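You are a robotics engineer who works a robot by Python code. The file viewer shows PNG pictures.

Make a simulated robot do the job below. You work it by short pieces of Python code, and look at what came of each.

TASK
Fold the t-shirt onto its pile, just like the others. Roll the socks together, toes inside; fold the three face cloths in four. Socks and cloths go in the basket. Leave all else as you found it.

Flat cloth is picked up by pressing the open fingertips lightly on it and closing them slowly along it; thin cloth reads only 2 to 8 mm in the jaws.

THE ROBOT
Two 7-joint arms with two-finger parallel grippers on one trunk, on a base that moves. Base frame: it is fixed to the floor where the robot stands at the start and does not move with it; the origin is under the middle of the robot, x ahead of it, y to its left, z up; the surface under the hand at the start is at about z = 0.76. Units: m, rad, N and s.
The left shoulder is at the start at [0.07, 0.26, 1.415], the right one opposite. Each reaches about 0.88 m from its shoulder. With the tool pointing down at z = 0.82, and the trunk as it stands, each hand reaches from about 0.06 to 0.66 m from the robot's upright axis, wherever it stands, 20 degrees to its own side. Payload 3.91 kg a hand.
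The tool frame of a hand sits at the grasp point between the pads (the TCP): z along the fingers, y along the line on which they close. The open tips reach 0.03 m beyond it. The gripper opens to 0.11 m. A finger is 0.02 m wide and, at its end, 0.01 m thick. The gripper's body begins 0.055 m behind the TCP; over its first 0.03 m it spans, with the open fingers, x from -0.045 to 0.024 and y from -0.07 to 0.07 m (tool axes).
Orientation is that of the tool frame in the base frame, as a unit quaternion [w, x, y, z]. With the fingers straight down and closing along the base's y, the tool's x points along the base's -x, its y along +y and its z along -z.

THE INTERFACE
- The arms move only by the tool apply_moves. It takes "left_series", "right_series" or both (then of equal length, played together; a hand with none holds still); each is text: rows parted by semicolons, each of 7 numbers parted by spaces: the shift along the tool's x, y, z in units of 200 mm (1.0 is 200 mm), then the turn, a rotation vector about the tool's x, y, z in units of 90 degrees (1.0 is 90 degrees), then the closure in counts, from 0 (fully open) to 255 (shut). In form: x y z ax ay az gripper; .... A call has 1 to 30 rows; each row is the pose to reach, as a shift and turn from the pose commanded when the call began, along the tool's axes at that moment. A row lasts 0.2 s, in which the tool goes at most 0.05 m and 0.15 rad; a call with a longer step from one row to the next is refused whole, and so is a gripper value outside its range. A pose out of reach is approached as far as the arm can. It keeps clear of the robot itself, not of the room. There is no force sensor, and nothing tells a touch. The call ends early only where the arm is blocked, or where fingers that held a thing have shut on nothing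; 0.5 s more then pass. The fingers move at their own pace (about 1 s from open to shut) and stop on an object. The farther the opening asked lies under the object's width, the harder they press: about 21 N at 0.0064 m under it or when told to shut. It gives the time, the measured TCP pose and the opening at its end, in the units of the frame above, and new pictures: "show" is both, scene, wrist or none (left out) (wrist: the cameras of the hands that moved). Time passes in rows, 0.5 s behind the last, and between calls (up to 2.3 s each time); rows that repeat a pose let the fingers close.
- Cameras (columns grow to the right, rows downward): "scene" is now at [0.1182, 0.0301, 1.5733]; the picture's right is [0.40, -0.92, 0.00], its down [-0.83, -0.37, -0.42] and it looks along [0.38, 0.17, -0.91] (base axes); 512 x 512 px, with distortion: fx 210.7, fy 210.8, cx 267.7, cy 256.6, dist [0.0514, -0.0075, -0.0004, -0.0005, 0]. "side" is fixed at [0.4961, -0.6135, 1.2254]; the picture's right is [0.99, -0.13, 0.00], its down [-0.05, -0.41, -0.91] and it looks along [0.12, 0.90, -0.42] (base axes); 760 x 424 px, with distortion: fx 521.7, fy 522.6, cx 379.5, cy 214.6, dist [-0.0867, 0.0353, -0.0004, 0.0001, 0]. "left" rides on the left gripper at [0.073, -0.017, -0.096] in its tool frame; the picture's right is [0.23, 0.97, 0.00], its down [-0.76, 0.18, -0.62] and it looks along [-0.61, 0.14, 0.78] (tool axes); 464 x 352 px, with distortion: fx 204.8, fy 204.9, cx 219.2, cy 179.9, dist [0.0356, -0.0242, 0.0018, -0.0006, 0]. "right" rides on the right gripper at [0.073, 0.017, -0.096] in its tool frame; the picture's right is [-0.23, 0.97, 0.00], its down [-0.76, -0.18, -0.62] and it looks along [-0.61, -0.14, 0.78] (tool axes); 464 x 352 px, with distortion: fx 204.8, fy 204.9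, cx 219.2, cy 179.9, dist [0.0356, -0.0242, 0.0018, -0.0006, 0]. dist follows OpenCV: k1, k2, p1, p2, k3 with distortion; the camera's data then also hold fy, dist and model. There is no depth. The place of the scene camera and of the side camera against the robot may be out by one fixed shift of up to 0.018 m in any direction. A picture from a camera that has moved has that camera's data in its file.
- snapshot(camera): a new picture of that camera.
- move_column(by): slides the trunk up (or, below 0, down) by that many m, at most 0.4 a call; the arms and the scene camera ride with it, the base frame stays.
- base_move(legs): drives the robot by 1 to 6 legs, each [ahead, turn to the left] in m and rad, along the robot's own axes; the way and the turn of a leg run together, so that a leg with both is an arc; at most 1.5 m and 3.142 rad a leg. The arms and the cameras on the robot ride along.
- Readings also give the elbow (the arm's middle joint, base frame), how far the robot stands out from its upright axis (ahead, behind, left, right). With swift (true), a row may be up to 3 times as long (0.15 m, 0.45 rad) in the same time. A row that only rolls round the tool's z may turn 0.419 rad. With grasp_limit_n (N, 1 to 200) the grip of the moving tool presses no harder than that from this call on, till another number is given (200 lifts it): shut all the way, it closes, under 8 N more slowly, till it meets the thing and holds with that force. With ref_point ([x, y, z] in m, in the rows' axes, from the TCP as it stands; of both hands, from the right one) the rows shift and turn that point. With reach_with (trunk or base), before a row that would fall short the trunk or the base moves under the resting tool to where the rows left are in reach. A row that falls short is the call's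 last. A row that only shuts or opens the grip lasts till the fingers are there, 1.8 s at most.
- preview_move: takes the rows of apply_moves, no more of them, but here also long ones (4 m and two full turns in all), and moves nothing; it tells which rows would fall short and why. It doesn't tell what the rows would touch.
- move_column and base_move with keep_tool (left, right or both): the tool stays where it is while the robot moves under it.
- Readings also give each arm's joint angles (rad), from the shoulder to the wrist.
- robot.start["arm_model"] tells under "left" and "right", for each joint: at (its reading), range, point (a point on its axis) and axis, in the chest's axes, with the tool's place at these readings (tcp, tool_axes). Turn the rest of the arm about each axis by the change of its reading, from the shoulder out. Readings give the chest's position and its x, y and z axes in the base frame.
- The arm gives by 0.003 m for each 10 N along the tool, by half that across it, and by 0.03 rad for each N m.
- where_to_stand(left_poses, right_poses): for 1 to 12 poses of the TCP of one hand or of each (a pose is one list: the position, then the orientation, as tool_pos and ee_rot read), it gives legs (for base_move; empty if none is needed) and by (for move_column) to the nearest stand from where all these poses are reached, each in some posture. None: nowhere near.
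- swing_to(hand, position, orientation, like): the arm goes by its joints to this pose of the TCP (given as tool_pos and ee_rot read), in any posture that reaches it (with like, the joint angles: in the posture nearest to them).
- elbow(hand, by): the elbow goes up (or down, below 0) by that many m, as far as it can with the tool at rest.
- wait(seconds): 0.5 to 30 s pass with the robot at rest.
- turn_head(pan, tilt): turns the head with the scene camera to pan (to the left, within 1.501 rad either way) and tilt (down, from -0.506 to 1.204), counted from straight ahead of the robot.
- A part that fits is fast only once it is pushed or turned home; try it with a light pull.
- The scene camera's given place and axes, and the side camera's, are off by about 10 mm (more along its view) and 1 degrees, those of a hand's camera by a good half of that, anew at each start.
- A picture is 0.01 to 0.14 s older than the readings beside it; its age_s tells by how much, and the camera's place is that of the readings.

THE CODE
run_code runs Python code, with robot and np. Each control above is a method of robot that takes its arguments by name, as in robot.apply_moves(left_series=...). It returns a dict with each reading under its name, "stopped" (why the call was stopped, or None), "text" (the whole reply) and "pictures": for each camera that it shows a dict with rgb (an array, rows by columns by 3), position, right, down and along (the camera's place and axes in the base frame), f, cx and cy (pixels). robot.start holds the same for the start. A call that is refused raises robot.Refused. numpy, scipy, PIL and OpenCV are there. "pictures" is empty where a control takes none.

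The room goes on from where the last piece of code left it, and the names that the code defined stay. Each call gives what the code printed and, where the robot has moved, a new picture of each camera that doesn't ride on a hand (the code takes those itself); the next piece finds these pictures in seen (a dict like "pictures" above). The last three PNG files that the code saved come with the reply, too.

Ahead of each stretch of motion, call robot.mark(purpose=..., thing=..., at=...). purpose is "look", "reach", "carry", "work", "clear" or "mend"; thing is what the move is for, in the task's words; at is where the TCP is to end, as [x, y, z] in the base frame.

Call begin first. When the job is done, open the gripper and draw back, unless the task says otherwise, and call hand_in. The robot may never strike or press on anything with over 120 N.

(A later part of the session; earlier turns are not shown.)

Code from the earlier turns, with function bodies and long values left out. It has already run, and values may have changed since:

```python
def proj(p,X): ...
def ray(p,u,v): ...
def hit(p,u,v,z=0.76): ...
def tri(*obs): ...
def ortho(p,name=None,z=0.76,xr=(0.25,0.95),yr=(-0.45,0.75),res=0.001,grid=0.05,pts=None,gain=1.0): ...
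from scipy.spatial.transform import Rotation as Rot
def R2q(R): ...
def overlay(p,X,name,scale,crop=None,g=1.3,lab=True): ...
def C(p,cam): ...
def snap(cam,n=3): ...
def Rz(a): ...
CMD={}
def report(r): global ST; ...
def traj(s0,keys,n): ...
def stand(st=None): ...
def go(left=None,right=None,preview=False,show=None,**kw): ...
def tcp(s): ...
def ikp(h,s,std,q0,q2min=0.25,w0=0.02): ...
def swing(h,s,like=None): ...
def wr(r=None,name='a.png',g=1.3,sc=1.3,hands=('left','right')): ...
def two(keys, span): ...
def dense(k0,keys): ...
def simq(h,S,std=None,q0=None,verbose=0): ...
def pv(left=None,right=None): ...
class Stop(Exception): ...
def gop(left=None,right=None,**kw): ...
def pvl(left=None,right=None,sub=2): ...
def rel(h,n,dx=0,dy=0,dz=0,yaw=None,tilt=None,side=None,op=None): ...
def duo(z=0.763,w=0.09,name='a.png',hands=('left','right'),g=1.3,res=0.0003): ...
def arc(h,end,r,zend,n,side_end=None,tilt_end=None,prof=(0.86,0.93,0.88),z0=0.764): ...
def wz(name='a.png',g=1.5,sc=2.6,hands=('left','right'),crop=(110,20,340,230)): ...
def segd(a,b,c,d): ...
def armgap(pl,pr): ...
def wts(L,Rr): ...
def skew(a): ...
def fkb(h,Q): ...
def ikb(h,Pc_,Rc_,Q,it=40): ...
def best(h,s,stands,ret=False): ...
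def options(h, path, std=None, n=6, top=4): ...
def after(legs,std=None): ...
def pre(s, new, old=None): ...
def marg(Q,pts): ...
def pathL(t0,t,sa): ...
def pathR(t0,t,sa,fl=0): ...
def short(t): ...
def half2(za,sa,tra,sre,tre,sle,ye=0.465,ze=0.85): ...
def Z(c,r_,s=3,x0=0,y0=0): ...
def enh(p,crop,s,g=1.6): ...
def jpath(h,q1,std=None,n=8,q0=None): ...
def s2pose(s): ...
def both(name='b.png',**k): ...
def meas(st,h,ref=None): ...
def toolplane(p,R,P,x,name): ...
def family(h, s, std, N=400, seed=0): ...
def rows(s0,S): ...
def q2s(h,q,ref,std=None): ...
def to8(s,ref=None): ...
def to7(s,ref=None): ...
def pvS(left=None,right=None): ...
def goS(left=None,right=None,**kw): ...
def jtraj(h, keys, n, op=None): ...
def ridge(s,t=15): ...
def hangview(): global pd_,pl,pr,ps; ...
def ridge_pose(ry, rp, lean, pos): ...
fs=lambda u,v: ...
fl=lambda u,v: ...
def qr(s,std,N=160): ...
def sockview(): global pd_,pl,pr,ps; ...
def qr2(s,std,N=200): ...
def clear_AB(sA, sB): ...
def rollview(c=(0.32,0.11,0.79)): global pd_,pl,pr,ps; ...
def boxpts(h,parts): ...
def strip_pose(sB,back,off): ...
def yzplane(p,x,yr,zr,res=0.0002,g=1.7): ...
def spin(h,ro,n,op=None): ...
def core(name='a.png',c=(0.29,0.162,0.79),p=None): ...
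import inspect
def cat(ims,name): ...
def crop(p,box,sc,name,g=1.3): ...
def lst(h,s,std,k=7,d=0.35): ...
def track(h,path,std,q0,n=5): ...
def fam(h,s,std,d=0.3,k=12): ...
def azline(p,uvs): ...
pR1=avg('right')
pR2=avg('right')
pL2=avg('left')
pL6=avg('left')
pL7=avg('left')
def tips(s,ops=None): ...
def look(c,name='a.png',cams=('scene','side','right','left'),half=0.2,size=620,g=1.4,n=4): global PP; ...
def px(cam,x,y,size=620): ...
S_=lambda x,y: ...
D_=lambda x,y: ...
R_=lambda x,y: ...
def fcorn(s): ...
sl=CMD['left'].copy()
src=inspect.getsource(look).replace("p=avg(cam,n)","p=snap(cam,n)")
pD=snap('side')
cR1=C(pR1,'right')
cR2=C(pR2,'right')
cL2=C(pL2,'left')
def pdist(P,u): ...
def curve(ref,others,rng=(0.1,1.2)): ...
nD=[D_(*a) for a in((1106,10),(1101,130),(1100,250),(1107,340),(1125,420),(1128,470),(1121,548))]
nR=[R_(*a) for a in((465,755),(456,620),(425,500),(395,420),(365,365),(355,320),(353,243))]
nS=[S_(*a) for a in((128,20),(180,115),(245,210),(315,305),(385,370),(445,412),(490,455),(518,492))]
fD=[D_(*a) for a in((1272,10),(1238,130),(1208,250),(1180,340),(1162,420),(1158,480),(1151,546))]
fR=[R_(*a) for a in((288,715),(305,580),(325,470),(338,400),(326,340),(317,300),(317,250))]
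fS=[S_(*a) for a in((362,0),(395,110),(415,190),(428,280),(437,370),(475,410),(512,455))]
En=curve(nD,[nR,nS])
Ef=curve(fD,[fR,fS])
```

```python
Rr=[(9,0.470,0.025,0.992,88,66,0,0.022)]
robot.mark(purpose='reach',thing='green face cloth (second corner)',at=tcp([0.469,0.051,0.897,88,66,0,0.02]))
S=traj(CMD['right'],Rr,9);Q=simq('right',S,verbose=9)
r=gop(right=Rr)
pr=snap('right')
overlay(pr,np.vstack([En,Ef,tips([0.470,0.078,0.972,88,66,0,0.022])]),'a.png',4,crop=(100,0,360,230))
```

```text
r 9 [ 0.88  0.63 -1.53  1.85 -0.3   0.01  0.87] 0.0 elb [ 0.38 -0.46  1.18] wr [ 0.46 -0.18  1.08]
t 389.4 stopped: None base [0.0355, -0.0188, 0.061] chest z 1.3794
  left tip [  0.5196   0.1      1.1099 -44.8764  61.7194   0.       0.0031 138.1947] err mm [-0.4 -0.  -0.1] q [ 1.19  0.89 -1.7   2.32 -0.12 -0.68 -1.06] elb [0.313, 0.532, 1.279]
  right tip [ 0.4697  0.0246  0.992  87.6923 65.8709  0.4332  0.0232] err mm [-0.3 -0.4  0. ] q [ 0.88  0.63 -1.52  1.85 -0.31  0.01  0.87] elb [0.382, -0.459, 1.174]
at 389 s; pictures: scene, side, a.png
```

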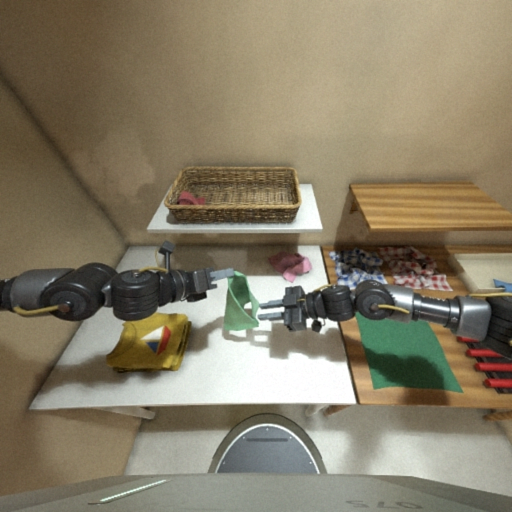

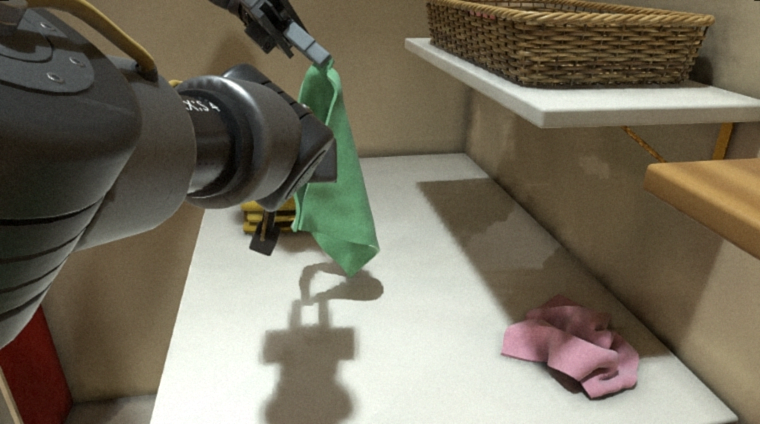

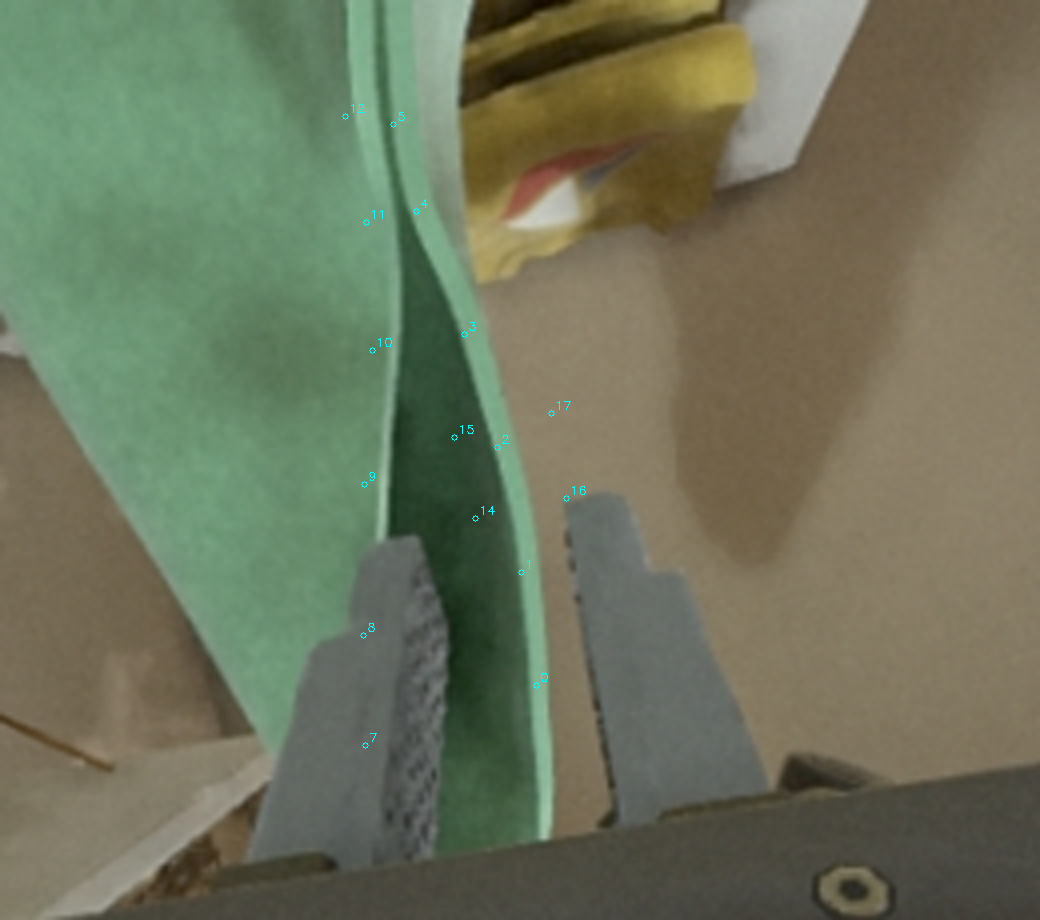

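```python
Rr=[(4,0.4665,0.081,0.980,88,66,0,0.022),(8,0.467,0.068,0.942,88,66,0,0.022),(13,0.468,0.051,0.898,88,66,0,0.022)]
r=gop(right=Rr)
look([0.47,0.05,0.90],cams=('scene','right'),half=0.08,size=760,n=2)
```

```text
t 392.5 stopped: None base [0.0355, -0.0188, 0.061] chest z 1.3792
  left tip [  0.5197   0.1001   1.1098 -44.8764  61.7194   0.       0.0031 138.1947] err mm [-0.3  0.1 -0.2] q [ 1.19  0.89 -1.7   2.32 -0.13 -0.69 -1.06] elb [0.313, 0.532, 1.279]
  right tip [ 0.4678  0.0506  0.8977 87.6271 65.9834  0.3812  0.0232] err mm [-0.2 -0.4 -0.3] q [ 0.77  0.49 -1.59  1.56 -0.2   0.13  0.72] elb [0.371, -0.411, 1.128]
scene box (223, 293, 283, 353) scale 12.667
right box (108, 32, 338, 262) scale 3.304
at 393 s; pictures: scene, side, a.png
```

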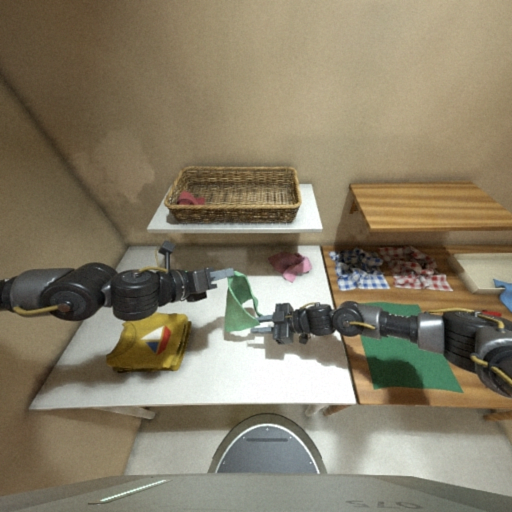

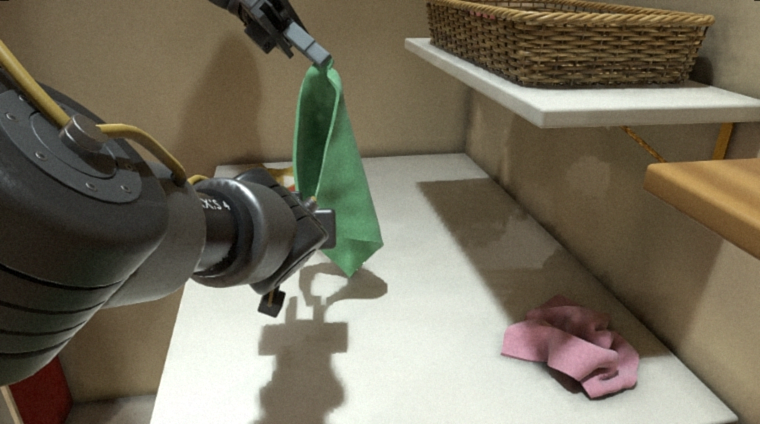

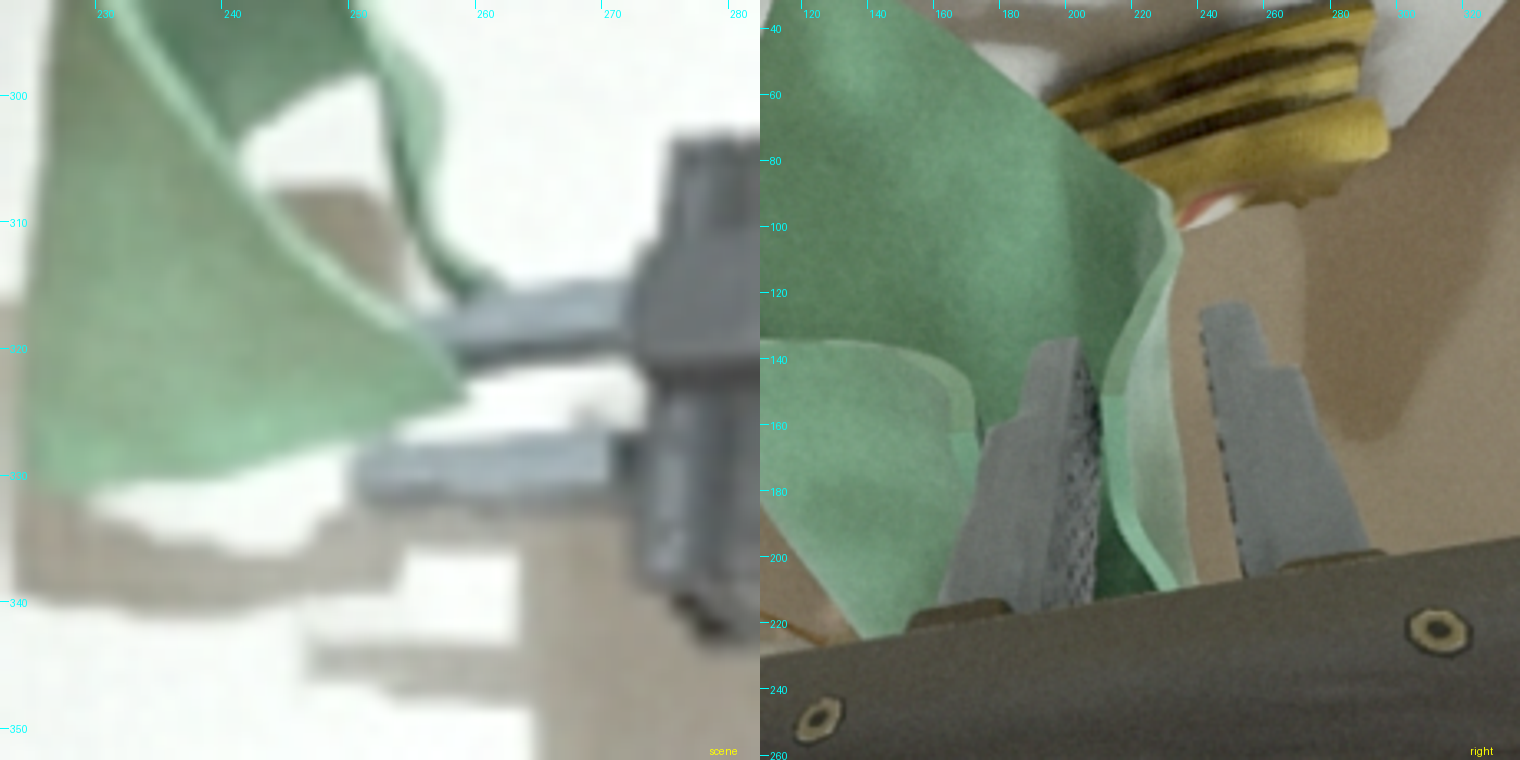

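```python
X,e=tri(S_(468,400),R_(1114,395));print(X,e)
def intool(h,X):
    p,R=s2pose(CMD[h]);return R.T@(np.array(X)-p-R[:,2]*0.03)
print('in tip frame',intool('right',X))
```

```text
[0.4721 0.0296 0.8986] [array([ 0.1, -0.3]), array([ 1.5, -1. ])]
in tip frame [ 0.0081 -0.0049 -0.0196]
at 393 s; pictures: none, as the robot has not moved
```

```python
r=gop(right=[(3,0.471,0.051,0.8985,88,66,0,0.0),(4,0.471,0.051,0.8985,88,66,0,0.0)]);print(r['right_opening'],r['left_opening'])
CMD['right']=to8(CMD['right']);print(CMD['right'])
L=[(9,0.52,0.128,1.085,-25,60,0,0,115),(18,0.515,0.141,1.045,-3,56,0,0,90)]
Rr=[(9,0.49,-0.018,0.955,48,62,0,0,-45),(18,0.52,-0.079,1.045,6,56,0,0,-90)]
S=go(L,Rr,preview=True)
print(np.round(np.linalg.norm(S['left'][:,:3]-S['right'][:,:3],axis=1),3))
print([round(float(clear_AB(a,b)),2) for a,b in zip(S['right'],S['left'])])
Q=simq('left',S['left'],verbose=6);Q=simq('right',S['right'],verbose=6)
```

```text
t 393.5 stopped: None base [0.0355, -0.0188, 0.061] chest z 1.3792
  left tip [  0.5197   0.1001   1.1098 -44.8764  61.7194   0.       0.0031 138.1947] err mm [-0.3  0.1 -0.2] q [ 1.19  0.89 -1.7   2.32 -0.13 -0.69 -1.06] elb [0.313, 0.532, 1.279]
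  right tip [ 0.4703  0.051   0.8983 87.5156 66.0497  0.5523  0.0031] err mm [-0.7  0.  -0.2] q [ 0.77  0.48 -1.59  1.55 -0.21  0.13  0.72] elb [0.372, -0.41, 1.129]
0.0031 0.0031
[ 0.471   0.051   0.8985 88.     66.      0.      0.     -0.    ]
left max step [0.005 0.101]
right max step [0.015 0.107]
right hand would fall short: row 17, 18 (row 17: the arm would meet the robot's body; short by 0.008 m and 0.052 rad; another posture of the arm reaches the last pose; with reach_with the robot looks for a place from which the rows are in reach)
[0.22  0.217 0.213 0.209 0.205 0.202 0.2   0.199 0.198 0.197 0.196 0.196 0.198 0.202 0.207 0.213 0.217 0.22 ]
[0.21, 0.21, 0.21, 0.21, 0.2, 0.2, 0.19, 0.19, 0.18, 0.17, 0.16, 0.15, 0.15, 0.14, 0.14, 0.14, 0.14, 0.14]
l 6 [ 1.07  0.87 -1.68  2.37  0.03 -0.95 -0.89] 0.0 elb [0.31 0.53 1.25] wr [0.36 0.22 1.2 ]
l 12 [ 0.33  0.54 -1.06  2.38  0.73 -1.27 -1.7 ] 0.0 elb [0.2  0.42 1.06] wr [0.34 0.19 1.19]
l 18 [-0.09 -0.38 -0.38  2.33  1.05 -1.08 -2.77] 0.0 elb [0.1  0.09 1.03] wr [0.33 0.15 1.17]
r 6 [ 0.67  0.62 -1.6   1.89  0.11 -0.38  0.3 ] 0.0 elb [ 0.33 -0.46  1.12] wr [ 0.39 -0.17  1.03]
r 12 [ 0.49  0.52 -1.53  2.16  0.84 -0.99 -0.77] 0.0 elb [ 0.29 -0.43  1.08] wr [ 0.34 -0.14  1.1 ]
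r 18 [-0.01 -0.3  -0.71  2.26  1.44 -0.87 -2.77] 0.0 elb [ 0.13 -0.15  1.02] wr [ 0.34 -0.1   1.17]
at 394 s; pictures: scene, side
```

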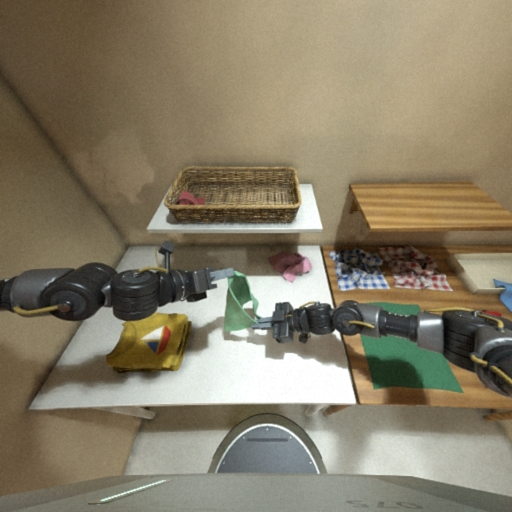

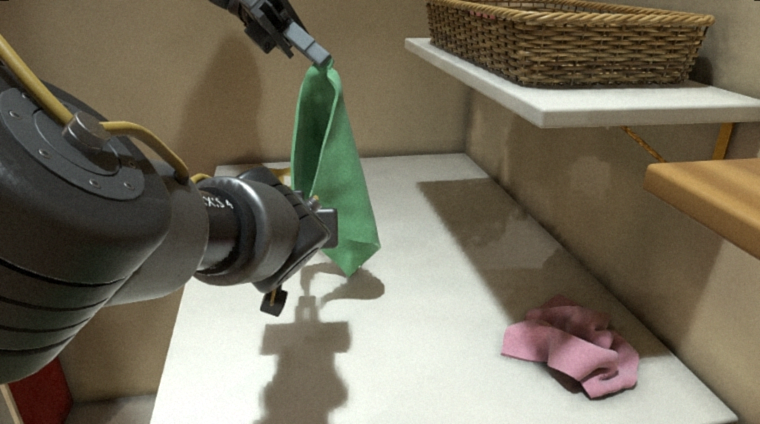

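```python
def fromR(h,tip,R,op,ref=None):
    ref=CMD[h] if ref is None else ref
    st={h+'_ee_rot':R2q(R),h+'_tool_pos':np.array(tip)-0.03*R[:,2],h+'_opening':op};s=meas(st,h,ref);s[6]=op;return s
def hold(h,x,y,z,phi,psi,op=0.0,az=0.0):
    sg=1 if h=='left' else -1;a=np.radians(psi);f=np.radians(phi)
    zt=np.array([0,-sg*np.sin(a),-np.cos(a)]);xt=np.array([0,sg*np.cos(a),-np.sin(a)]);R=np.column_stack([xt,np.cross(zt,xt),zt])
    Rf=Rot.from_rotvec([0,-f,0]).as_matrix()
    return fromR(h,[x,y,z],Rz(np.radians(az))@Rf@R,op)
for psi in (15,22):
    a=hold('left',0.52,0.141,1.04,52,psi);b=hold('right',0.525,-0.079,1.04,52,psi);print(np.round(a,2),np.round(b,2))
    L=[(9,0.52,0.128,1.085,*((CMD['left']+a)/2)[3:]),(18,*a)]
    Rr=[(9,0.495,-0.018,0.955,*((CMD['right']+b)/2)[3:]),(18,*b)]
    S=go(L,Rr,preview=True)
    Q=simq('left',S['left'],verbose=9);Q=simq('right',S['right'],verbose=9)
```

```text
[  0.52   0.14   1.04 -18.78  53.51   0.     0.    78.57] [  0.52  -0.08   1.04  18.78  53.51   0.     0.   -78.57]
left max step [0.006 0.095]
right max step [0.014 0.09 ]
right hand would fall short: row 16, 18 (row 16: the arm can't take that pose from this posture; short by 0.007 m and 0.035 rad; another posture of the arm reaches the last pose; with reach_with the robot looks for a place from which the rows are in reach)
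l 9 [ 1.14  0.87 -1.73  2.36 -0.08 -0.96 -0.47] 0.0 elb [0.31 0.53 1.26] wr [0.36 0.23 1.2 ]
l 18 [ 0.99  0.78 -1.72  2.31  0.1  -1.21 -0.04] 0.0 elb [0.31 0.5  1.22] wr [0.35 0.2  1.17]
r 9 [ 0.69  0.66 -1.59  2.02  0.16 -0.63  0.16] 0.0 elb [ 0.34 -0.47  1.13] wr [ 0.38 -0.17  1.07]
r 18 [ 0.05 -0.22 -0.63  2.29  1.45 -1.18 -2.7 ] 0.0 elb [ 0.16 -0.17  1.02] wr [ 0.36 -0.14  1.17]
[  0.52   0.14   1.04 -27.14  55.19   0.     0.    73.69] [  0.52  -0.08   1.04  27.14  55.19   0.     0.   -73.69]
left max step [0.006 0.092]
right max step [0.014 0.083]
every row is in reach
l 9 [ 1.14  0.9  -1.72  2.34 -0.08 -0.84 -0.48] 0.0 elb [0.3  0.54 1.27] wr [0.37 0.24 1.2 ]
l 18 [ 1.    0.85 -1.72  2.29  0.07 -1.   -0.01] 0.0 elb [0.3  0.52 1.23] wr [0.36 0.22 1.17]
r 9 [ 0.72  0.68 -1.6   2.    0.1  -0.54  0.22] 0.0 elb [ 0.34 -0.48  1.14] wr [ 0.39 -0.18  1.06]
r 18 [ 0.62  0.6  -1.46  2.3   0.69 -1.27 -0.79] 0.0 elb [ 0.33 -0.45  1.11] wr [ 0.36 -0.16  1.17]
at 394 s; pictures: scene, side
```

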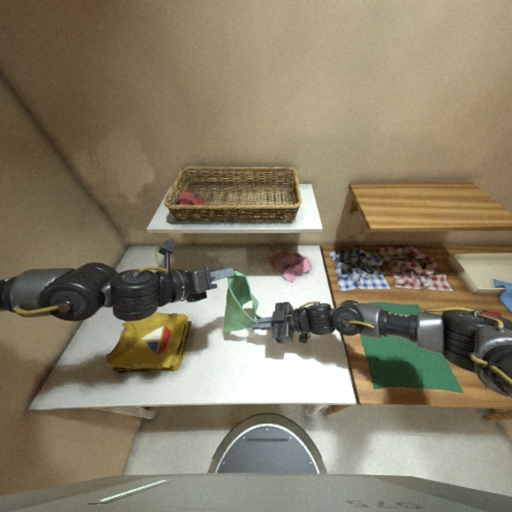

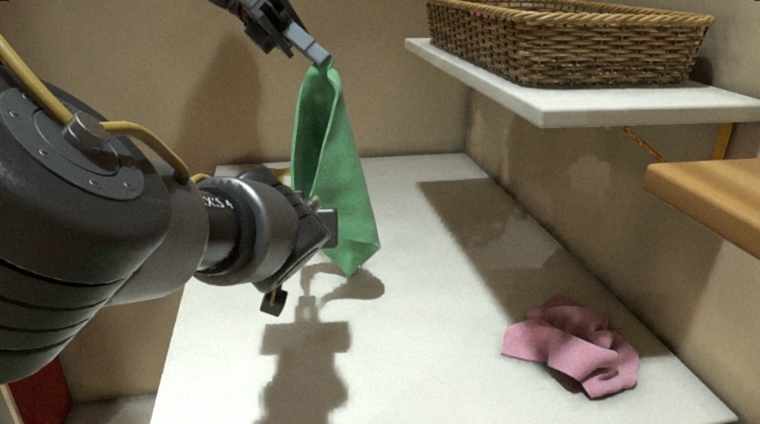

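```python
robot.mark(purpose='work',thing='green face cloth (spread by two corners)',at=tcp(b))
r=gop(L,Rr);print(r['left_opening'],r['right_opening'])
```

```text
t 398.2 stopped: None base [0.0356, -0.0188, 0.061] chest z 1.3799
  left tip [  0.5195   0.1407   1.0399 -26.8369  55.2529   0.       0.0031  73.8833] err mm [-0.5 -0.3 -0.1] q [ 1.01  0.85 -1.74  2.29  0.1  -1.01 -0.03] elb [0.3, 0.521, 1.23]
  right tip [  0.5248  -0.0792   1.0402  27.1615  55.3588   0.       0.003  -73.5587] err mm [-0.2 -0.2  0.2] q [ 0.63  0.6  -1.47  2.3   0.72 -1.26 -0.81] elb [0.327, -0.452, 1.114]
0.0031 0.003
at 399 s; pictures: scene, side
```

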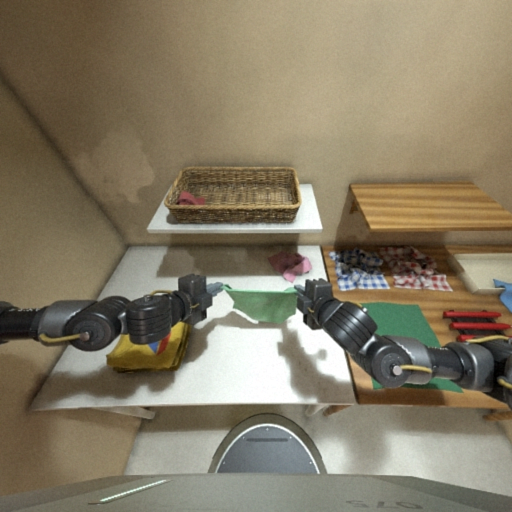

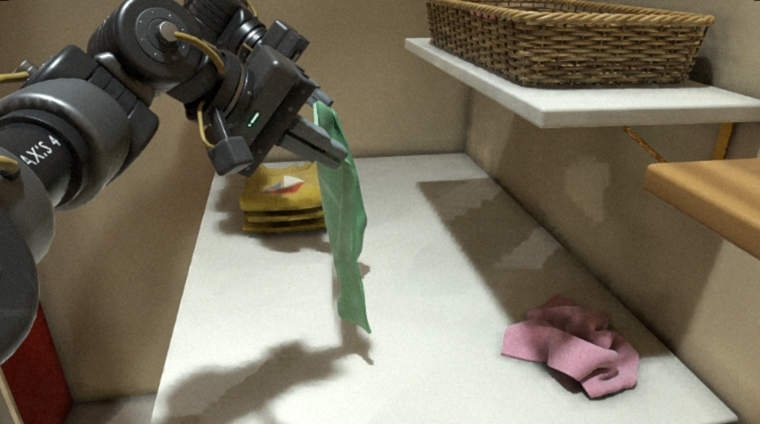

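```python
look([0.535,0.03,0.93],cams=('scene','side','right','left'),half=0.19,size=760,n=1)
```

```text
scene box (204, 245, 316, 357) scale 6.786
side box (203, 67, 483, 347) scale 2.714
right box (149, -10, 447, 288) scale 2.55
left box (1, -7, 295, 287) scale 2.585
at 400 s; pictures: a.png, b.png
```

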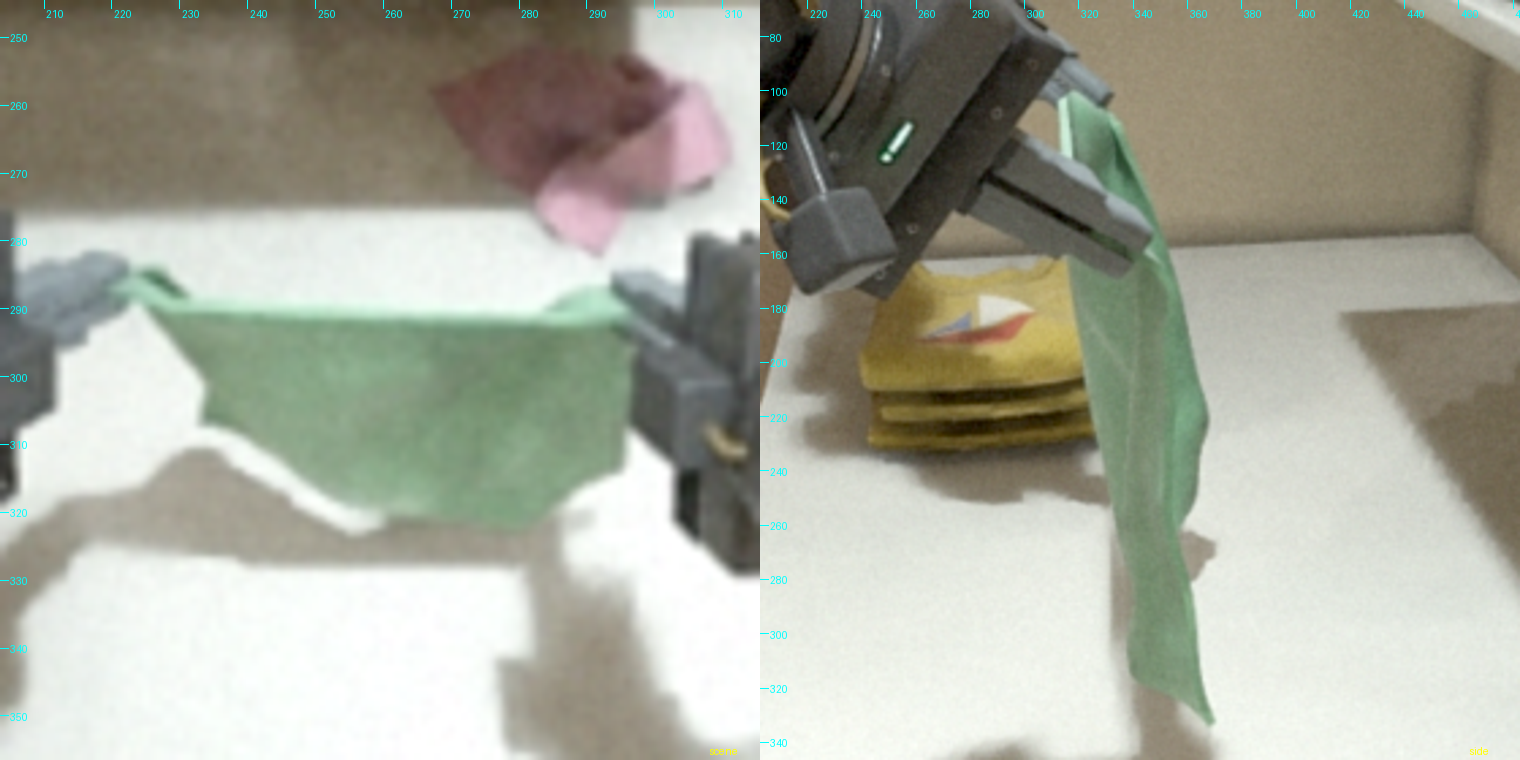

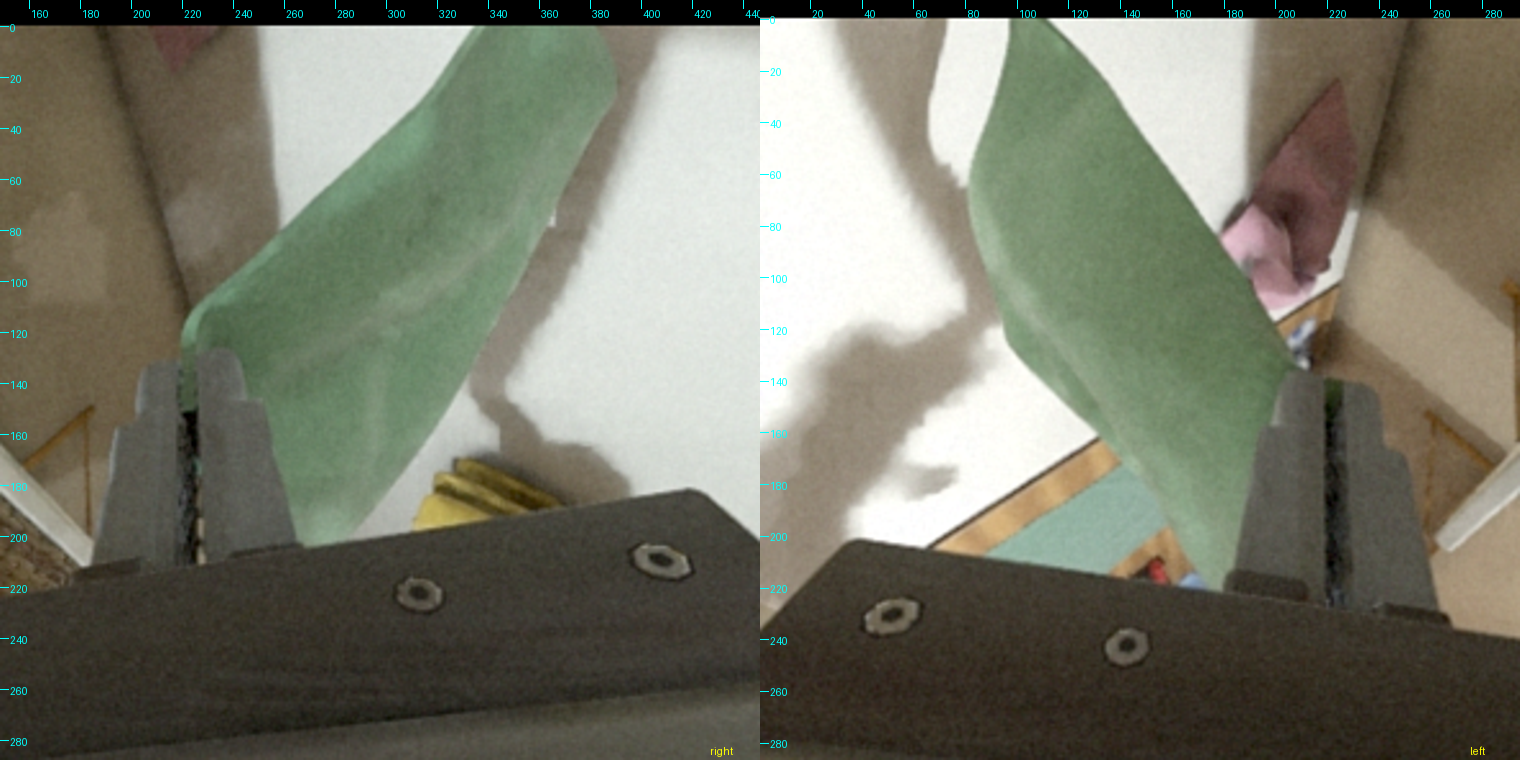

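```python
print('BR',tri(S_(624,468),D_(1213,723)))
print('BL?',tri(S_(203,424),D_(1195,505)),tri(S_(203,424),D_(1208,420)),tri(S_(205,385),D_(1208,420)))
print('bottom mid',tri(S_(520,528),D_(1132,675)))
print(hit(*S_(400,312),1.04),hit(*S_(400,312),1.03),hit(*S_(190,303),1.04),hit(*S_(560,318),1.04))
crop(snap('scene',4),(210,275,305,335),14,'a.png',1.1)
```

```text
BR (array([ 0.5556, -0.0972,  0.8157]), [array([-0. , -0.1]), array([-0.2,  0.1])])
BL? (array([0.5749, 0.145 , 0.7955]), [array([0.1, 1.2]), array([ 2.3, -1.5])]) (array([0.568 , 0.1386, 0.8467]), [array([-0.2, -3.5]), array([-6.7,  4.2])]) (array([0.5768, 0.1376, 0.8528]), [array([-0. , -0.7]), array([-1.2,  0.8])])
bottom mid (array([ 0.5221, -0.0403,  0.8043]), [array([0. , 0.1]), array([ 0.2, -0.1])])
[0.5105 0.0196 1.04  ] [0.5167 0.0203 1.03  ] [0.5104 0.1094 1.04  ] [ 0.5111 -0.0481  1.04  ]
at 400 s; pictures: a.png
```

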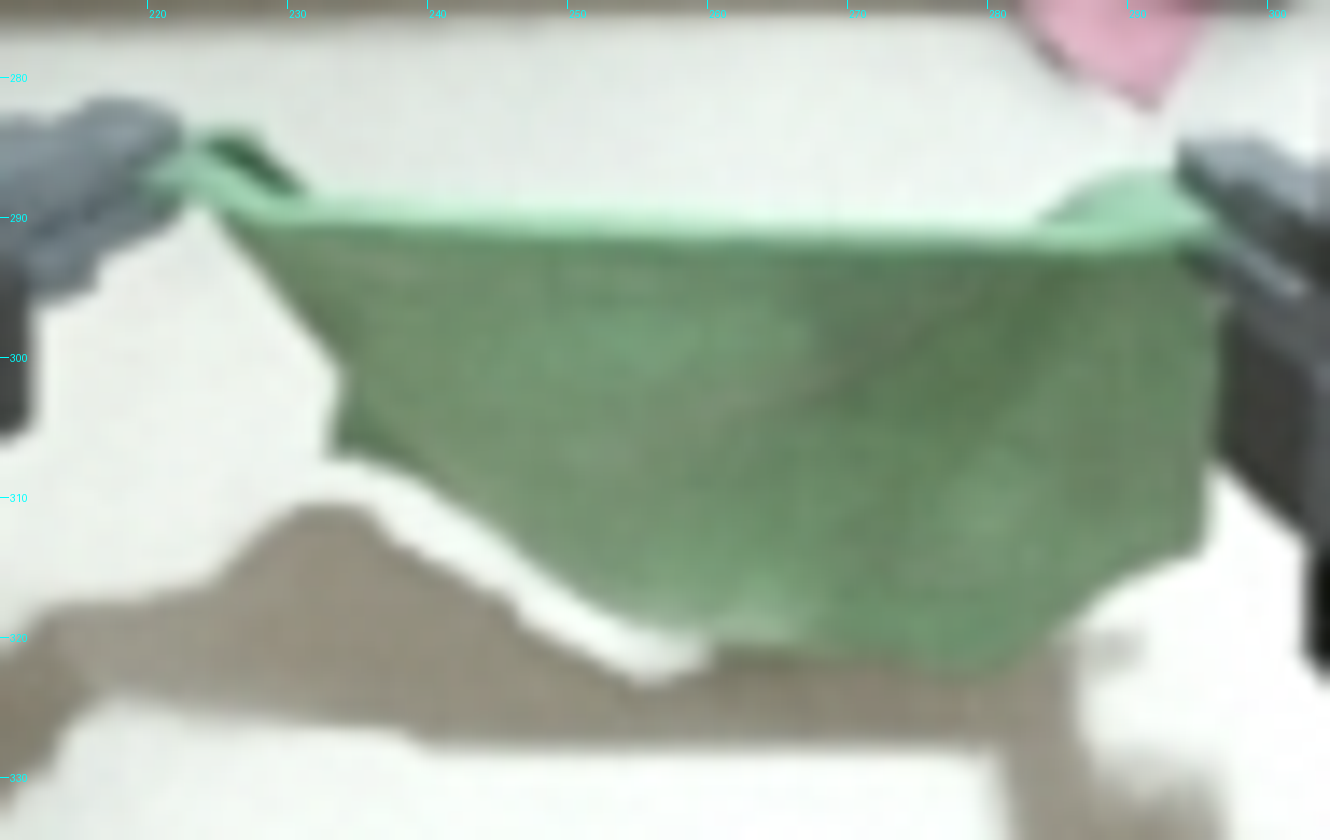

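```python
def pair(keys,yl=0.141,yr=-0.080,dzl=0.0,dxl=0.0,psi=22):
    L=[];Rr=[]
    for k in keys:
        n,x,z,phi=k[:4];op=k[4] if len(k)>4 else 0.0
        L.append((n,*hold('left',x+dxl,yl,z+dzl,phi,psi,op)));Rr.append((n,*hold('right',x,yr,z,phi,psi,op)))
    return L,Rr
L,Rr=pair([(3,0.505,1.012,50),(6,0.540,0.985,47),(10,0.595,0.940,41),(16,0.655,0.875,32)],dzl=0.012,dxl=-0.004)
S=go(L,Rr,preview=True)
Q=simq('left',S['left'],verbose=4);Q=simq('right',S['right'],verbose=4)
robot.mark(purpose='work',thing='green face cloth (first fold)',at=tcp(Rr[-1][1:]))
r=gop(L,Rr);print(r['left_opening'],r['right_opening'])
```

```text
left max step [0.019 0.033]
right max step [0.019 0.033]
every row is in reach
l 4 [ 0.99  0.85 -1.76  2.27  0.09 -0.99 -0.  ] 0.0 elb [0.3  0.52 1.22] wr [0.35 0.22 1.15]
l 8 [ 1.1   0.76 -1.78  2.02 -0.17 -0.79  0.29] 0.0 elb [0.33 0.5  1.24] wr [0.42 0.22 1.12]
l 12 [ 1.12  0.64 -1.76  1.71 -0.32 -0.55  0.42] 0.0 elb [0.36 0.46 1.24] wr [0.49 0.22 1.09]
l 16 [ 1.12  0.53 -1.76  1.44 -0.39 -0.35  0.45] 0.0 elb [0.38 0.43 1.23] wr [0.54 0.22 1.06]
r 4 [ 0.61  0.62 -1.51  2.25  0.59 -1.21 -0.64] 0.0 elb [ 0.32 -0.46  1.11] wr [ 0.36 -0.16  1.14]
r 8 [ 0.78  0.64 -1.41  2.01 -0.24 -1.03  0.16] 0.0 elb [ 0.36 -0.46  1.15] wr [ 0.43 -0.16  1.11]
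r 12 [ 0.82  0.56 -1.36  1.71 -0.44 -0.79  0.29] 0.0 elb [ 0.38 -0.43  1.16] wr [ 0.5  -0.16  1.08]
r 16 [ 0.85  0.47 -1.34  1.45 -0.52 -0.6   0.3 ] 0.0 elb [ 0.4  -0.4   1.15] wr [ 0.55 -0.16  1.05]
t 403.7 stopped: None base [0.0355, -0.0188, 0.061] chest z 1.3797
  left tip [  0.6509   0.141    0.887  -37.2763  38.2836   0.       0.0031  59.0738] err mm [-0.1  0.  -0. ] q [ 1.11  0.53 -1.74  1.44 -0.4  -0.36  0.44] elb [0.381, 0.427, 1.223]
  right tip [  0.6551  -0.0798   0.8756  36.9851  38.216    0.       0.003  -59.5363] err mm [0.1 0.2 0.6] q [ 0.85  0.47 -1.35  1.46 -0.52 -0.61  0.3 ] elb [0.398, -0.405, 1.154]
0.0031 0.003
at 404 s; pictures: scene, side
```

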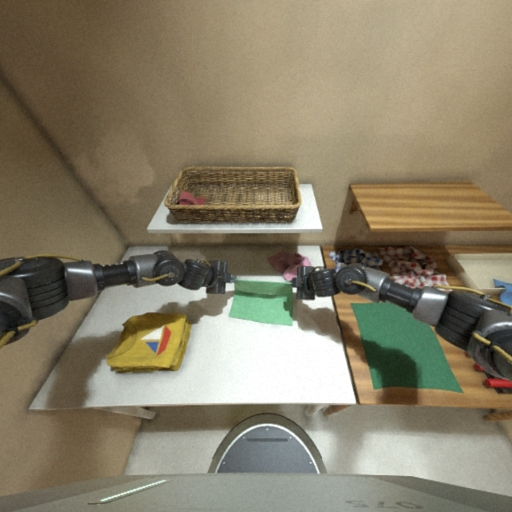

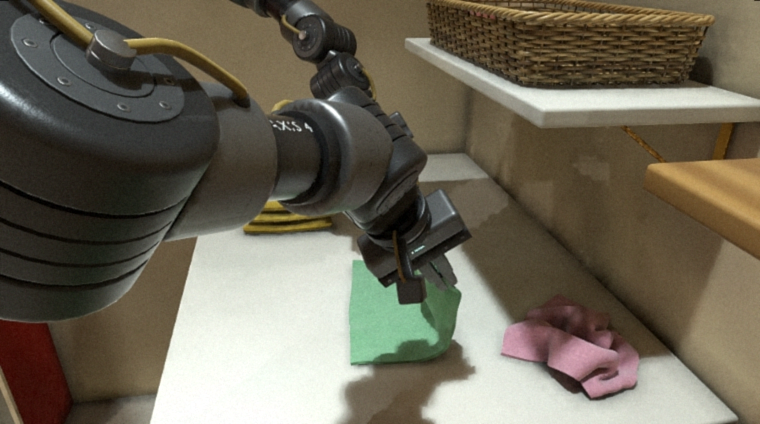

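```python
def tops(xr,yr,z=0.763,cams=('scene','side','left','right'),res=0.0005,g=1.2,n=3):
    ims=[]
    for c in cams:
        p=snap(c,n);PP[c]=p;ims.append(ortho(p,None,z=z,xr=xr,yr=yr,res=res,grid=0.02,gain=g))
    cat(ims[:2],'a.png')
    if len(ims)>2: cat(ims[2:],'b.png')
tops((0.46,0.76),(-0.15,0.21))
crop(PP['side'],(300,160,520,400),4,'c.png')
```

```text
at 404 s; pictures: a.png, b.png, c.png
```

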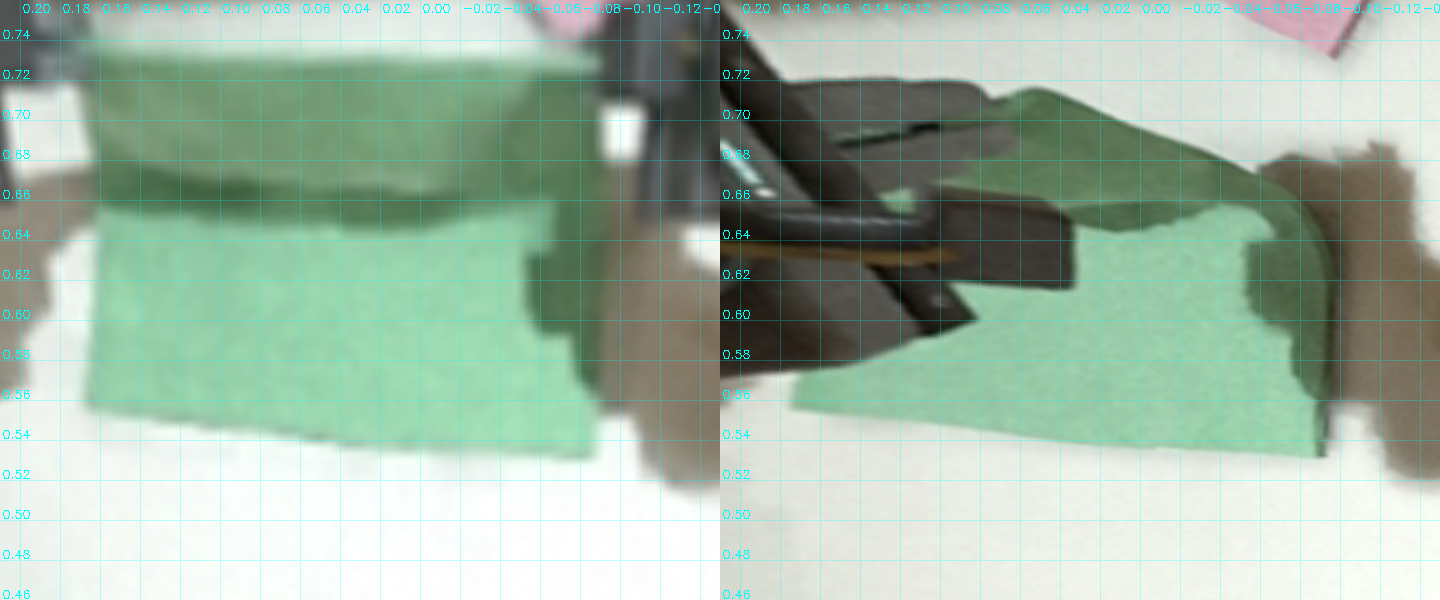

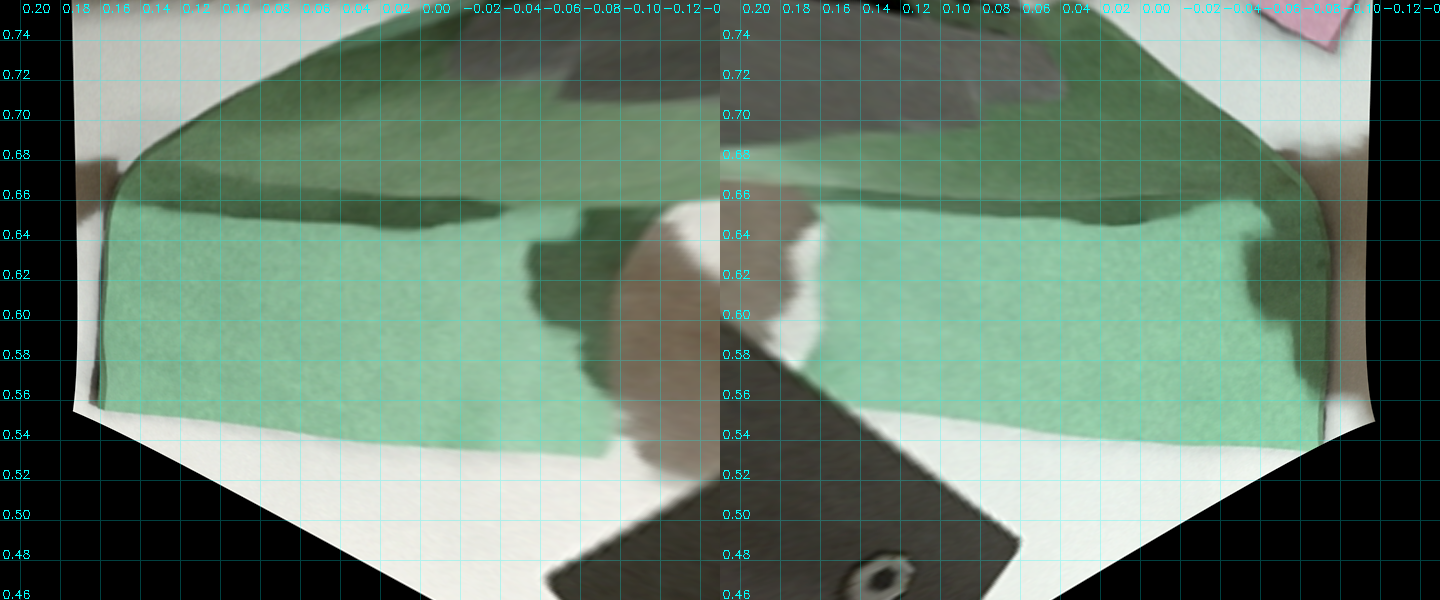

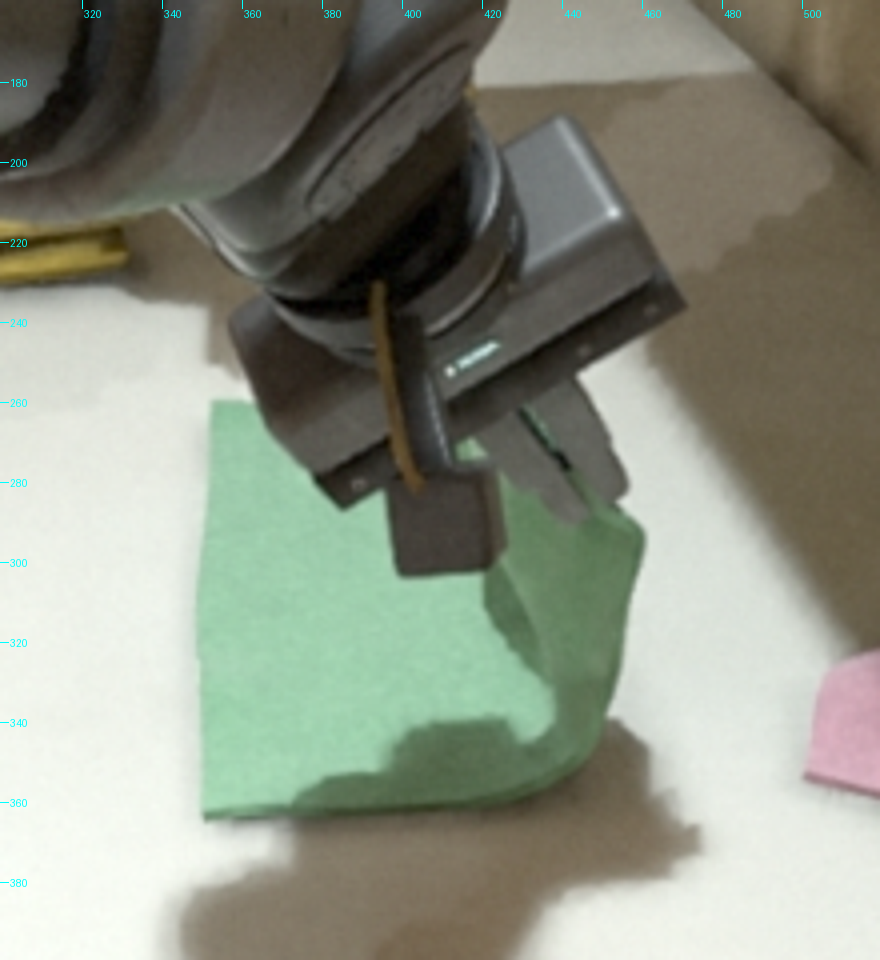

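```python
L=[(4,*hold('left',0.624,0.143,0.862,32,22)),(8,*hold('left',0.587,0.145,0.820,31,22)),(13,*hold('left',0.567,0.146,0.777,30,22))]
Rr=[(4,*hold('right',0.610,-0.081,0.852,32,22)),(8,*hold('right',0.572,-0.082,0.816,31,22)),(13,*hold('right',0.552,-0.082,0.777,30,22))]
r=gop(L,Rr);print(r['left_opening'],r['right_opening'])
tops((0.46,0.76),(-0.15,0.21),z=0.765,cams=('scene','side'))
wz('b.png');crop(PP['side'],(300,220,520,400),5,'c.png')
```

```text
t 407.0 stopped: None base [0.0355, -0.0188, 0.061] chest z 1.3802
  left tip [  0.567    0.1455   0.7779 -39.1622  36.6843   0.       0.0031  57.0696] err mm [-0.  -0.5  0.9] q [ 0.89  0.53 -1.82  1.39 -0.15 -0.38  0.3 ] elb [0.337, 0.425, 1.158]
  right tip [  0.552   -0.0814   0.7775  39.02    36.4721   0.       0.003  -57.0414] err mm [-0.   0.6  0.5] q [ 0.63  0.48 -1.46  1.48 -0.2  -0.64  0.14] elb [0.338, -0.413, 1.1]
0.0031 0.003
at 407 s; pictures: scene, side, a.png, b.png, c.png
```

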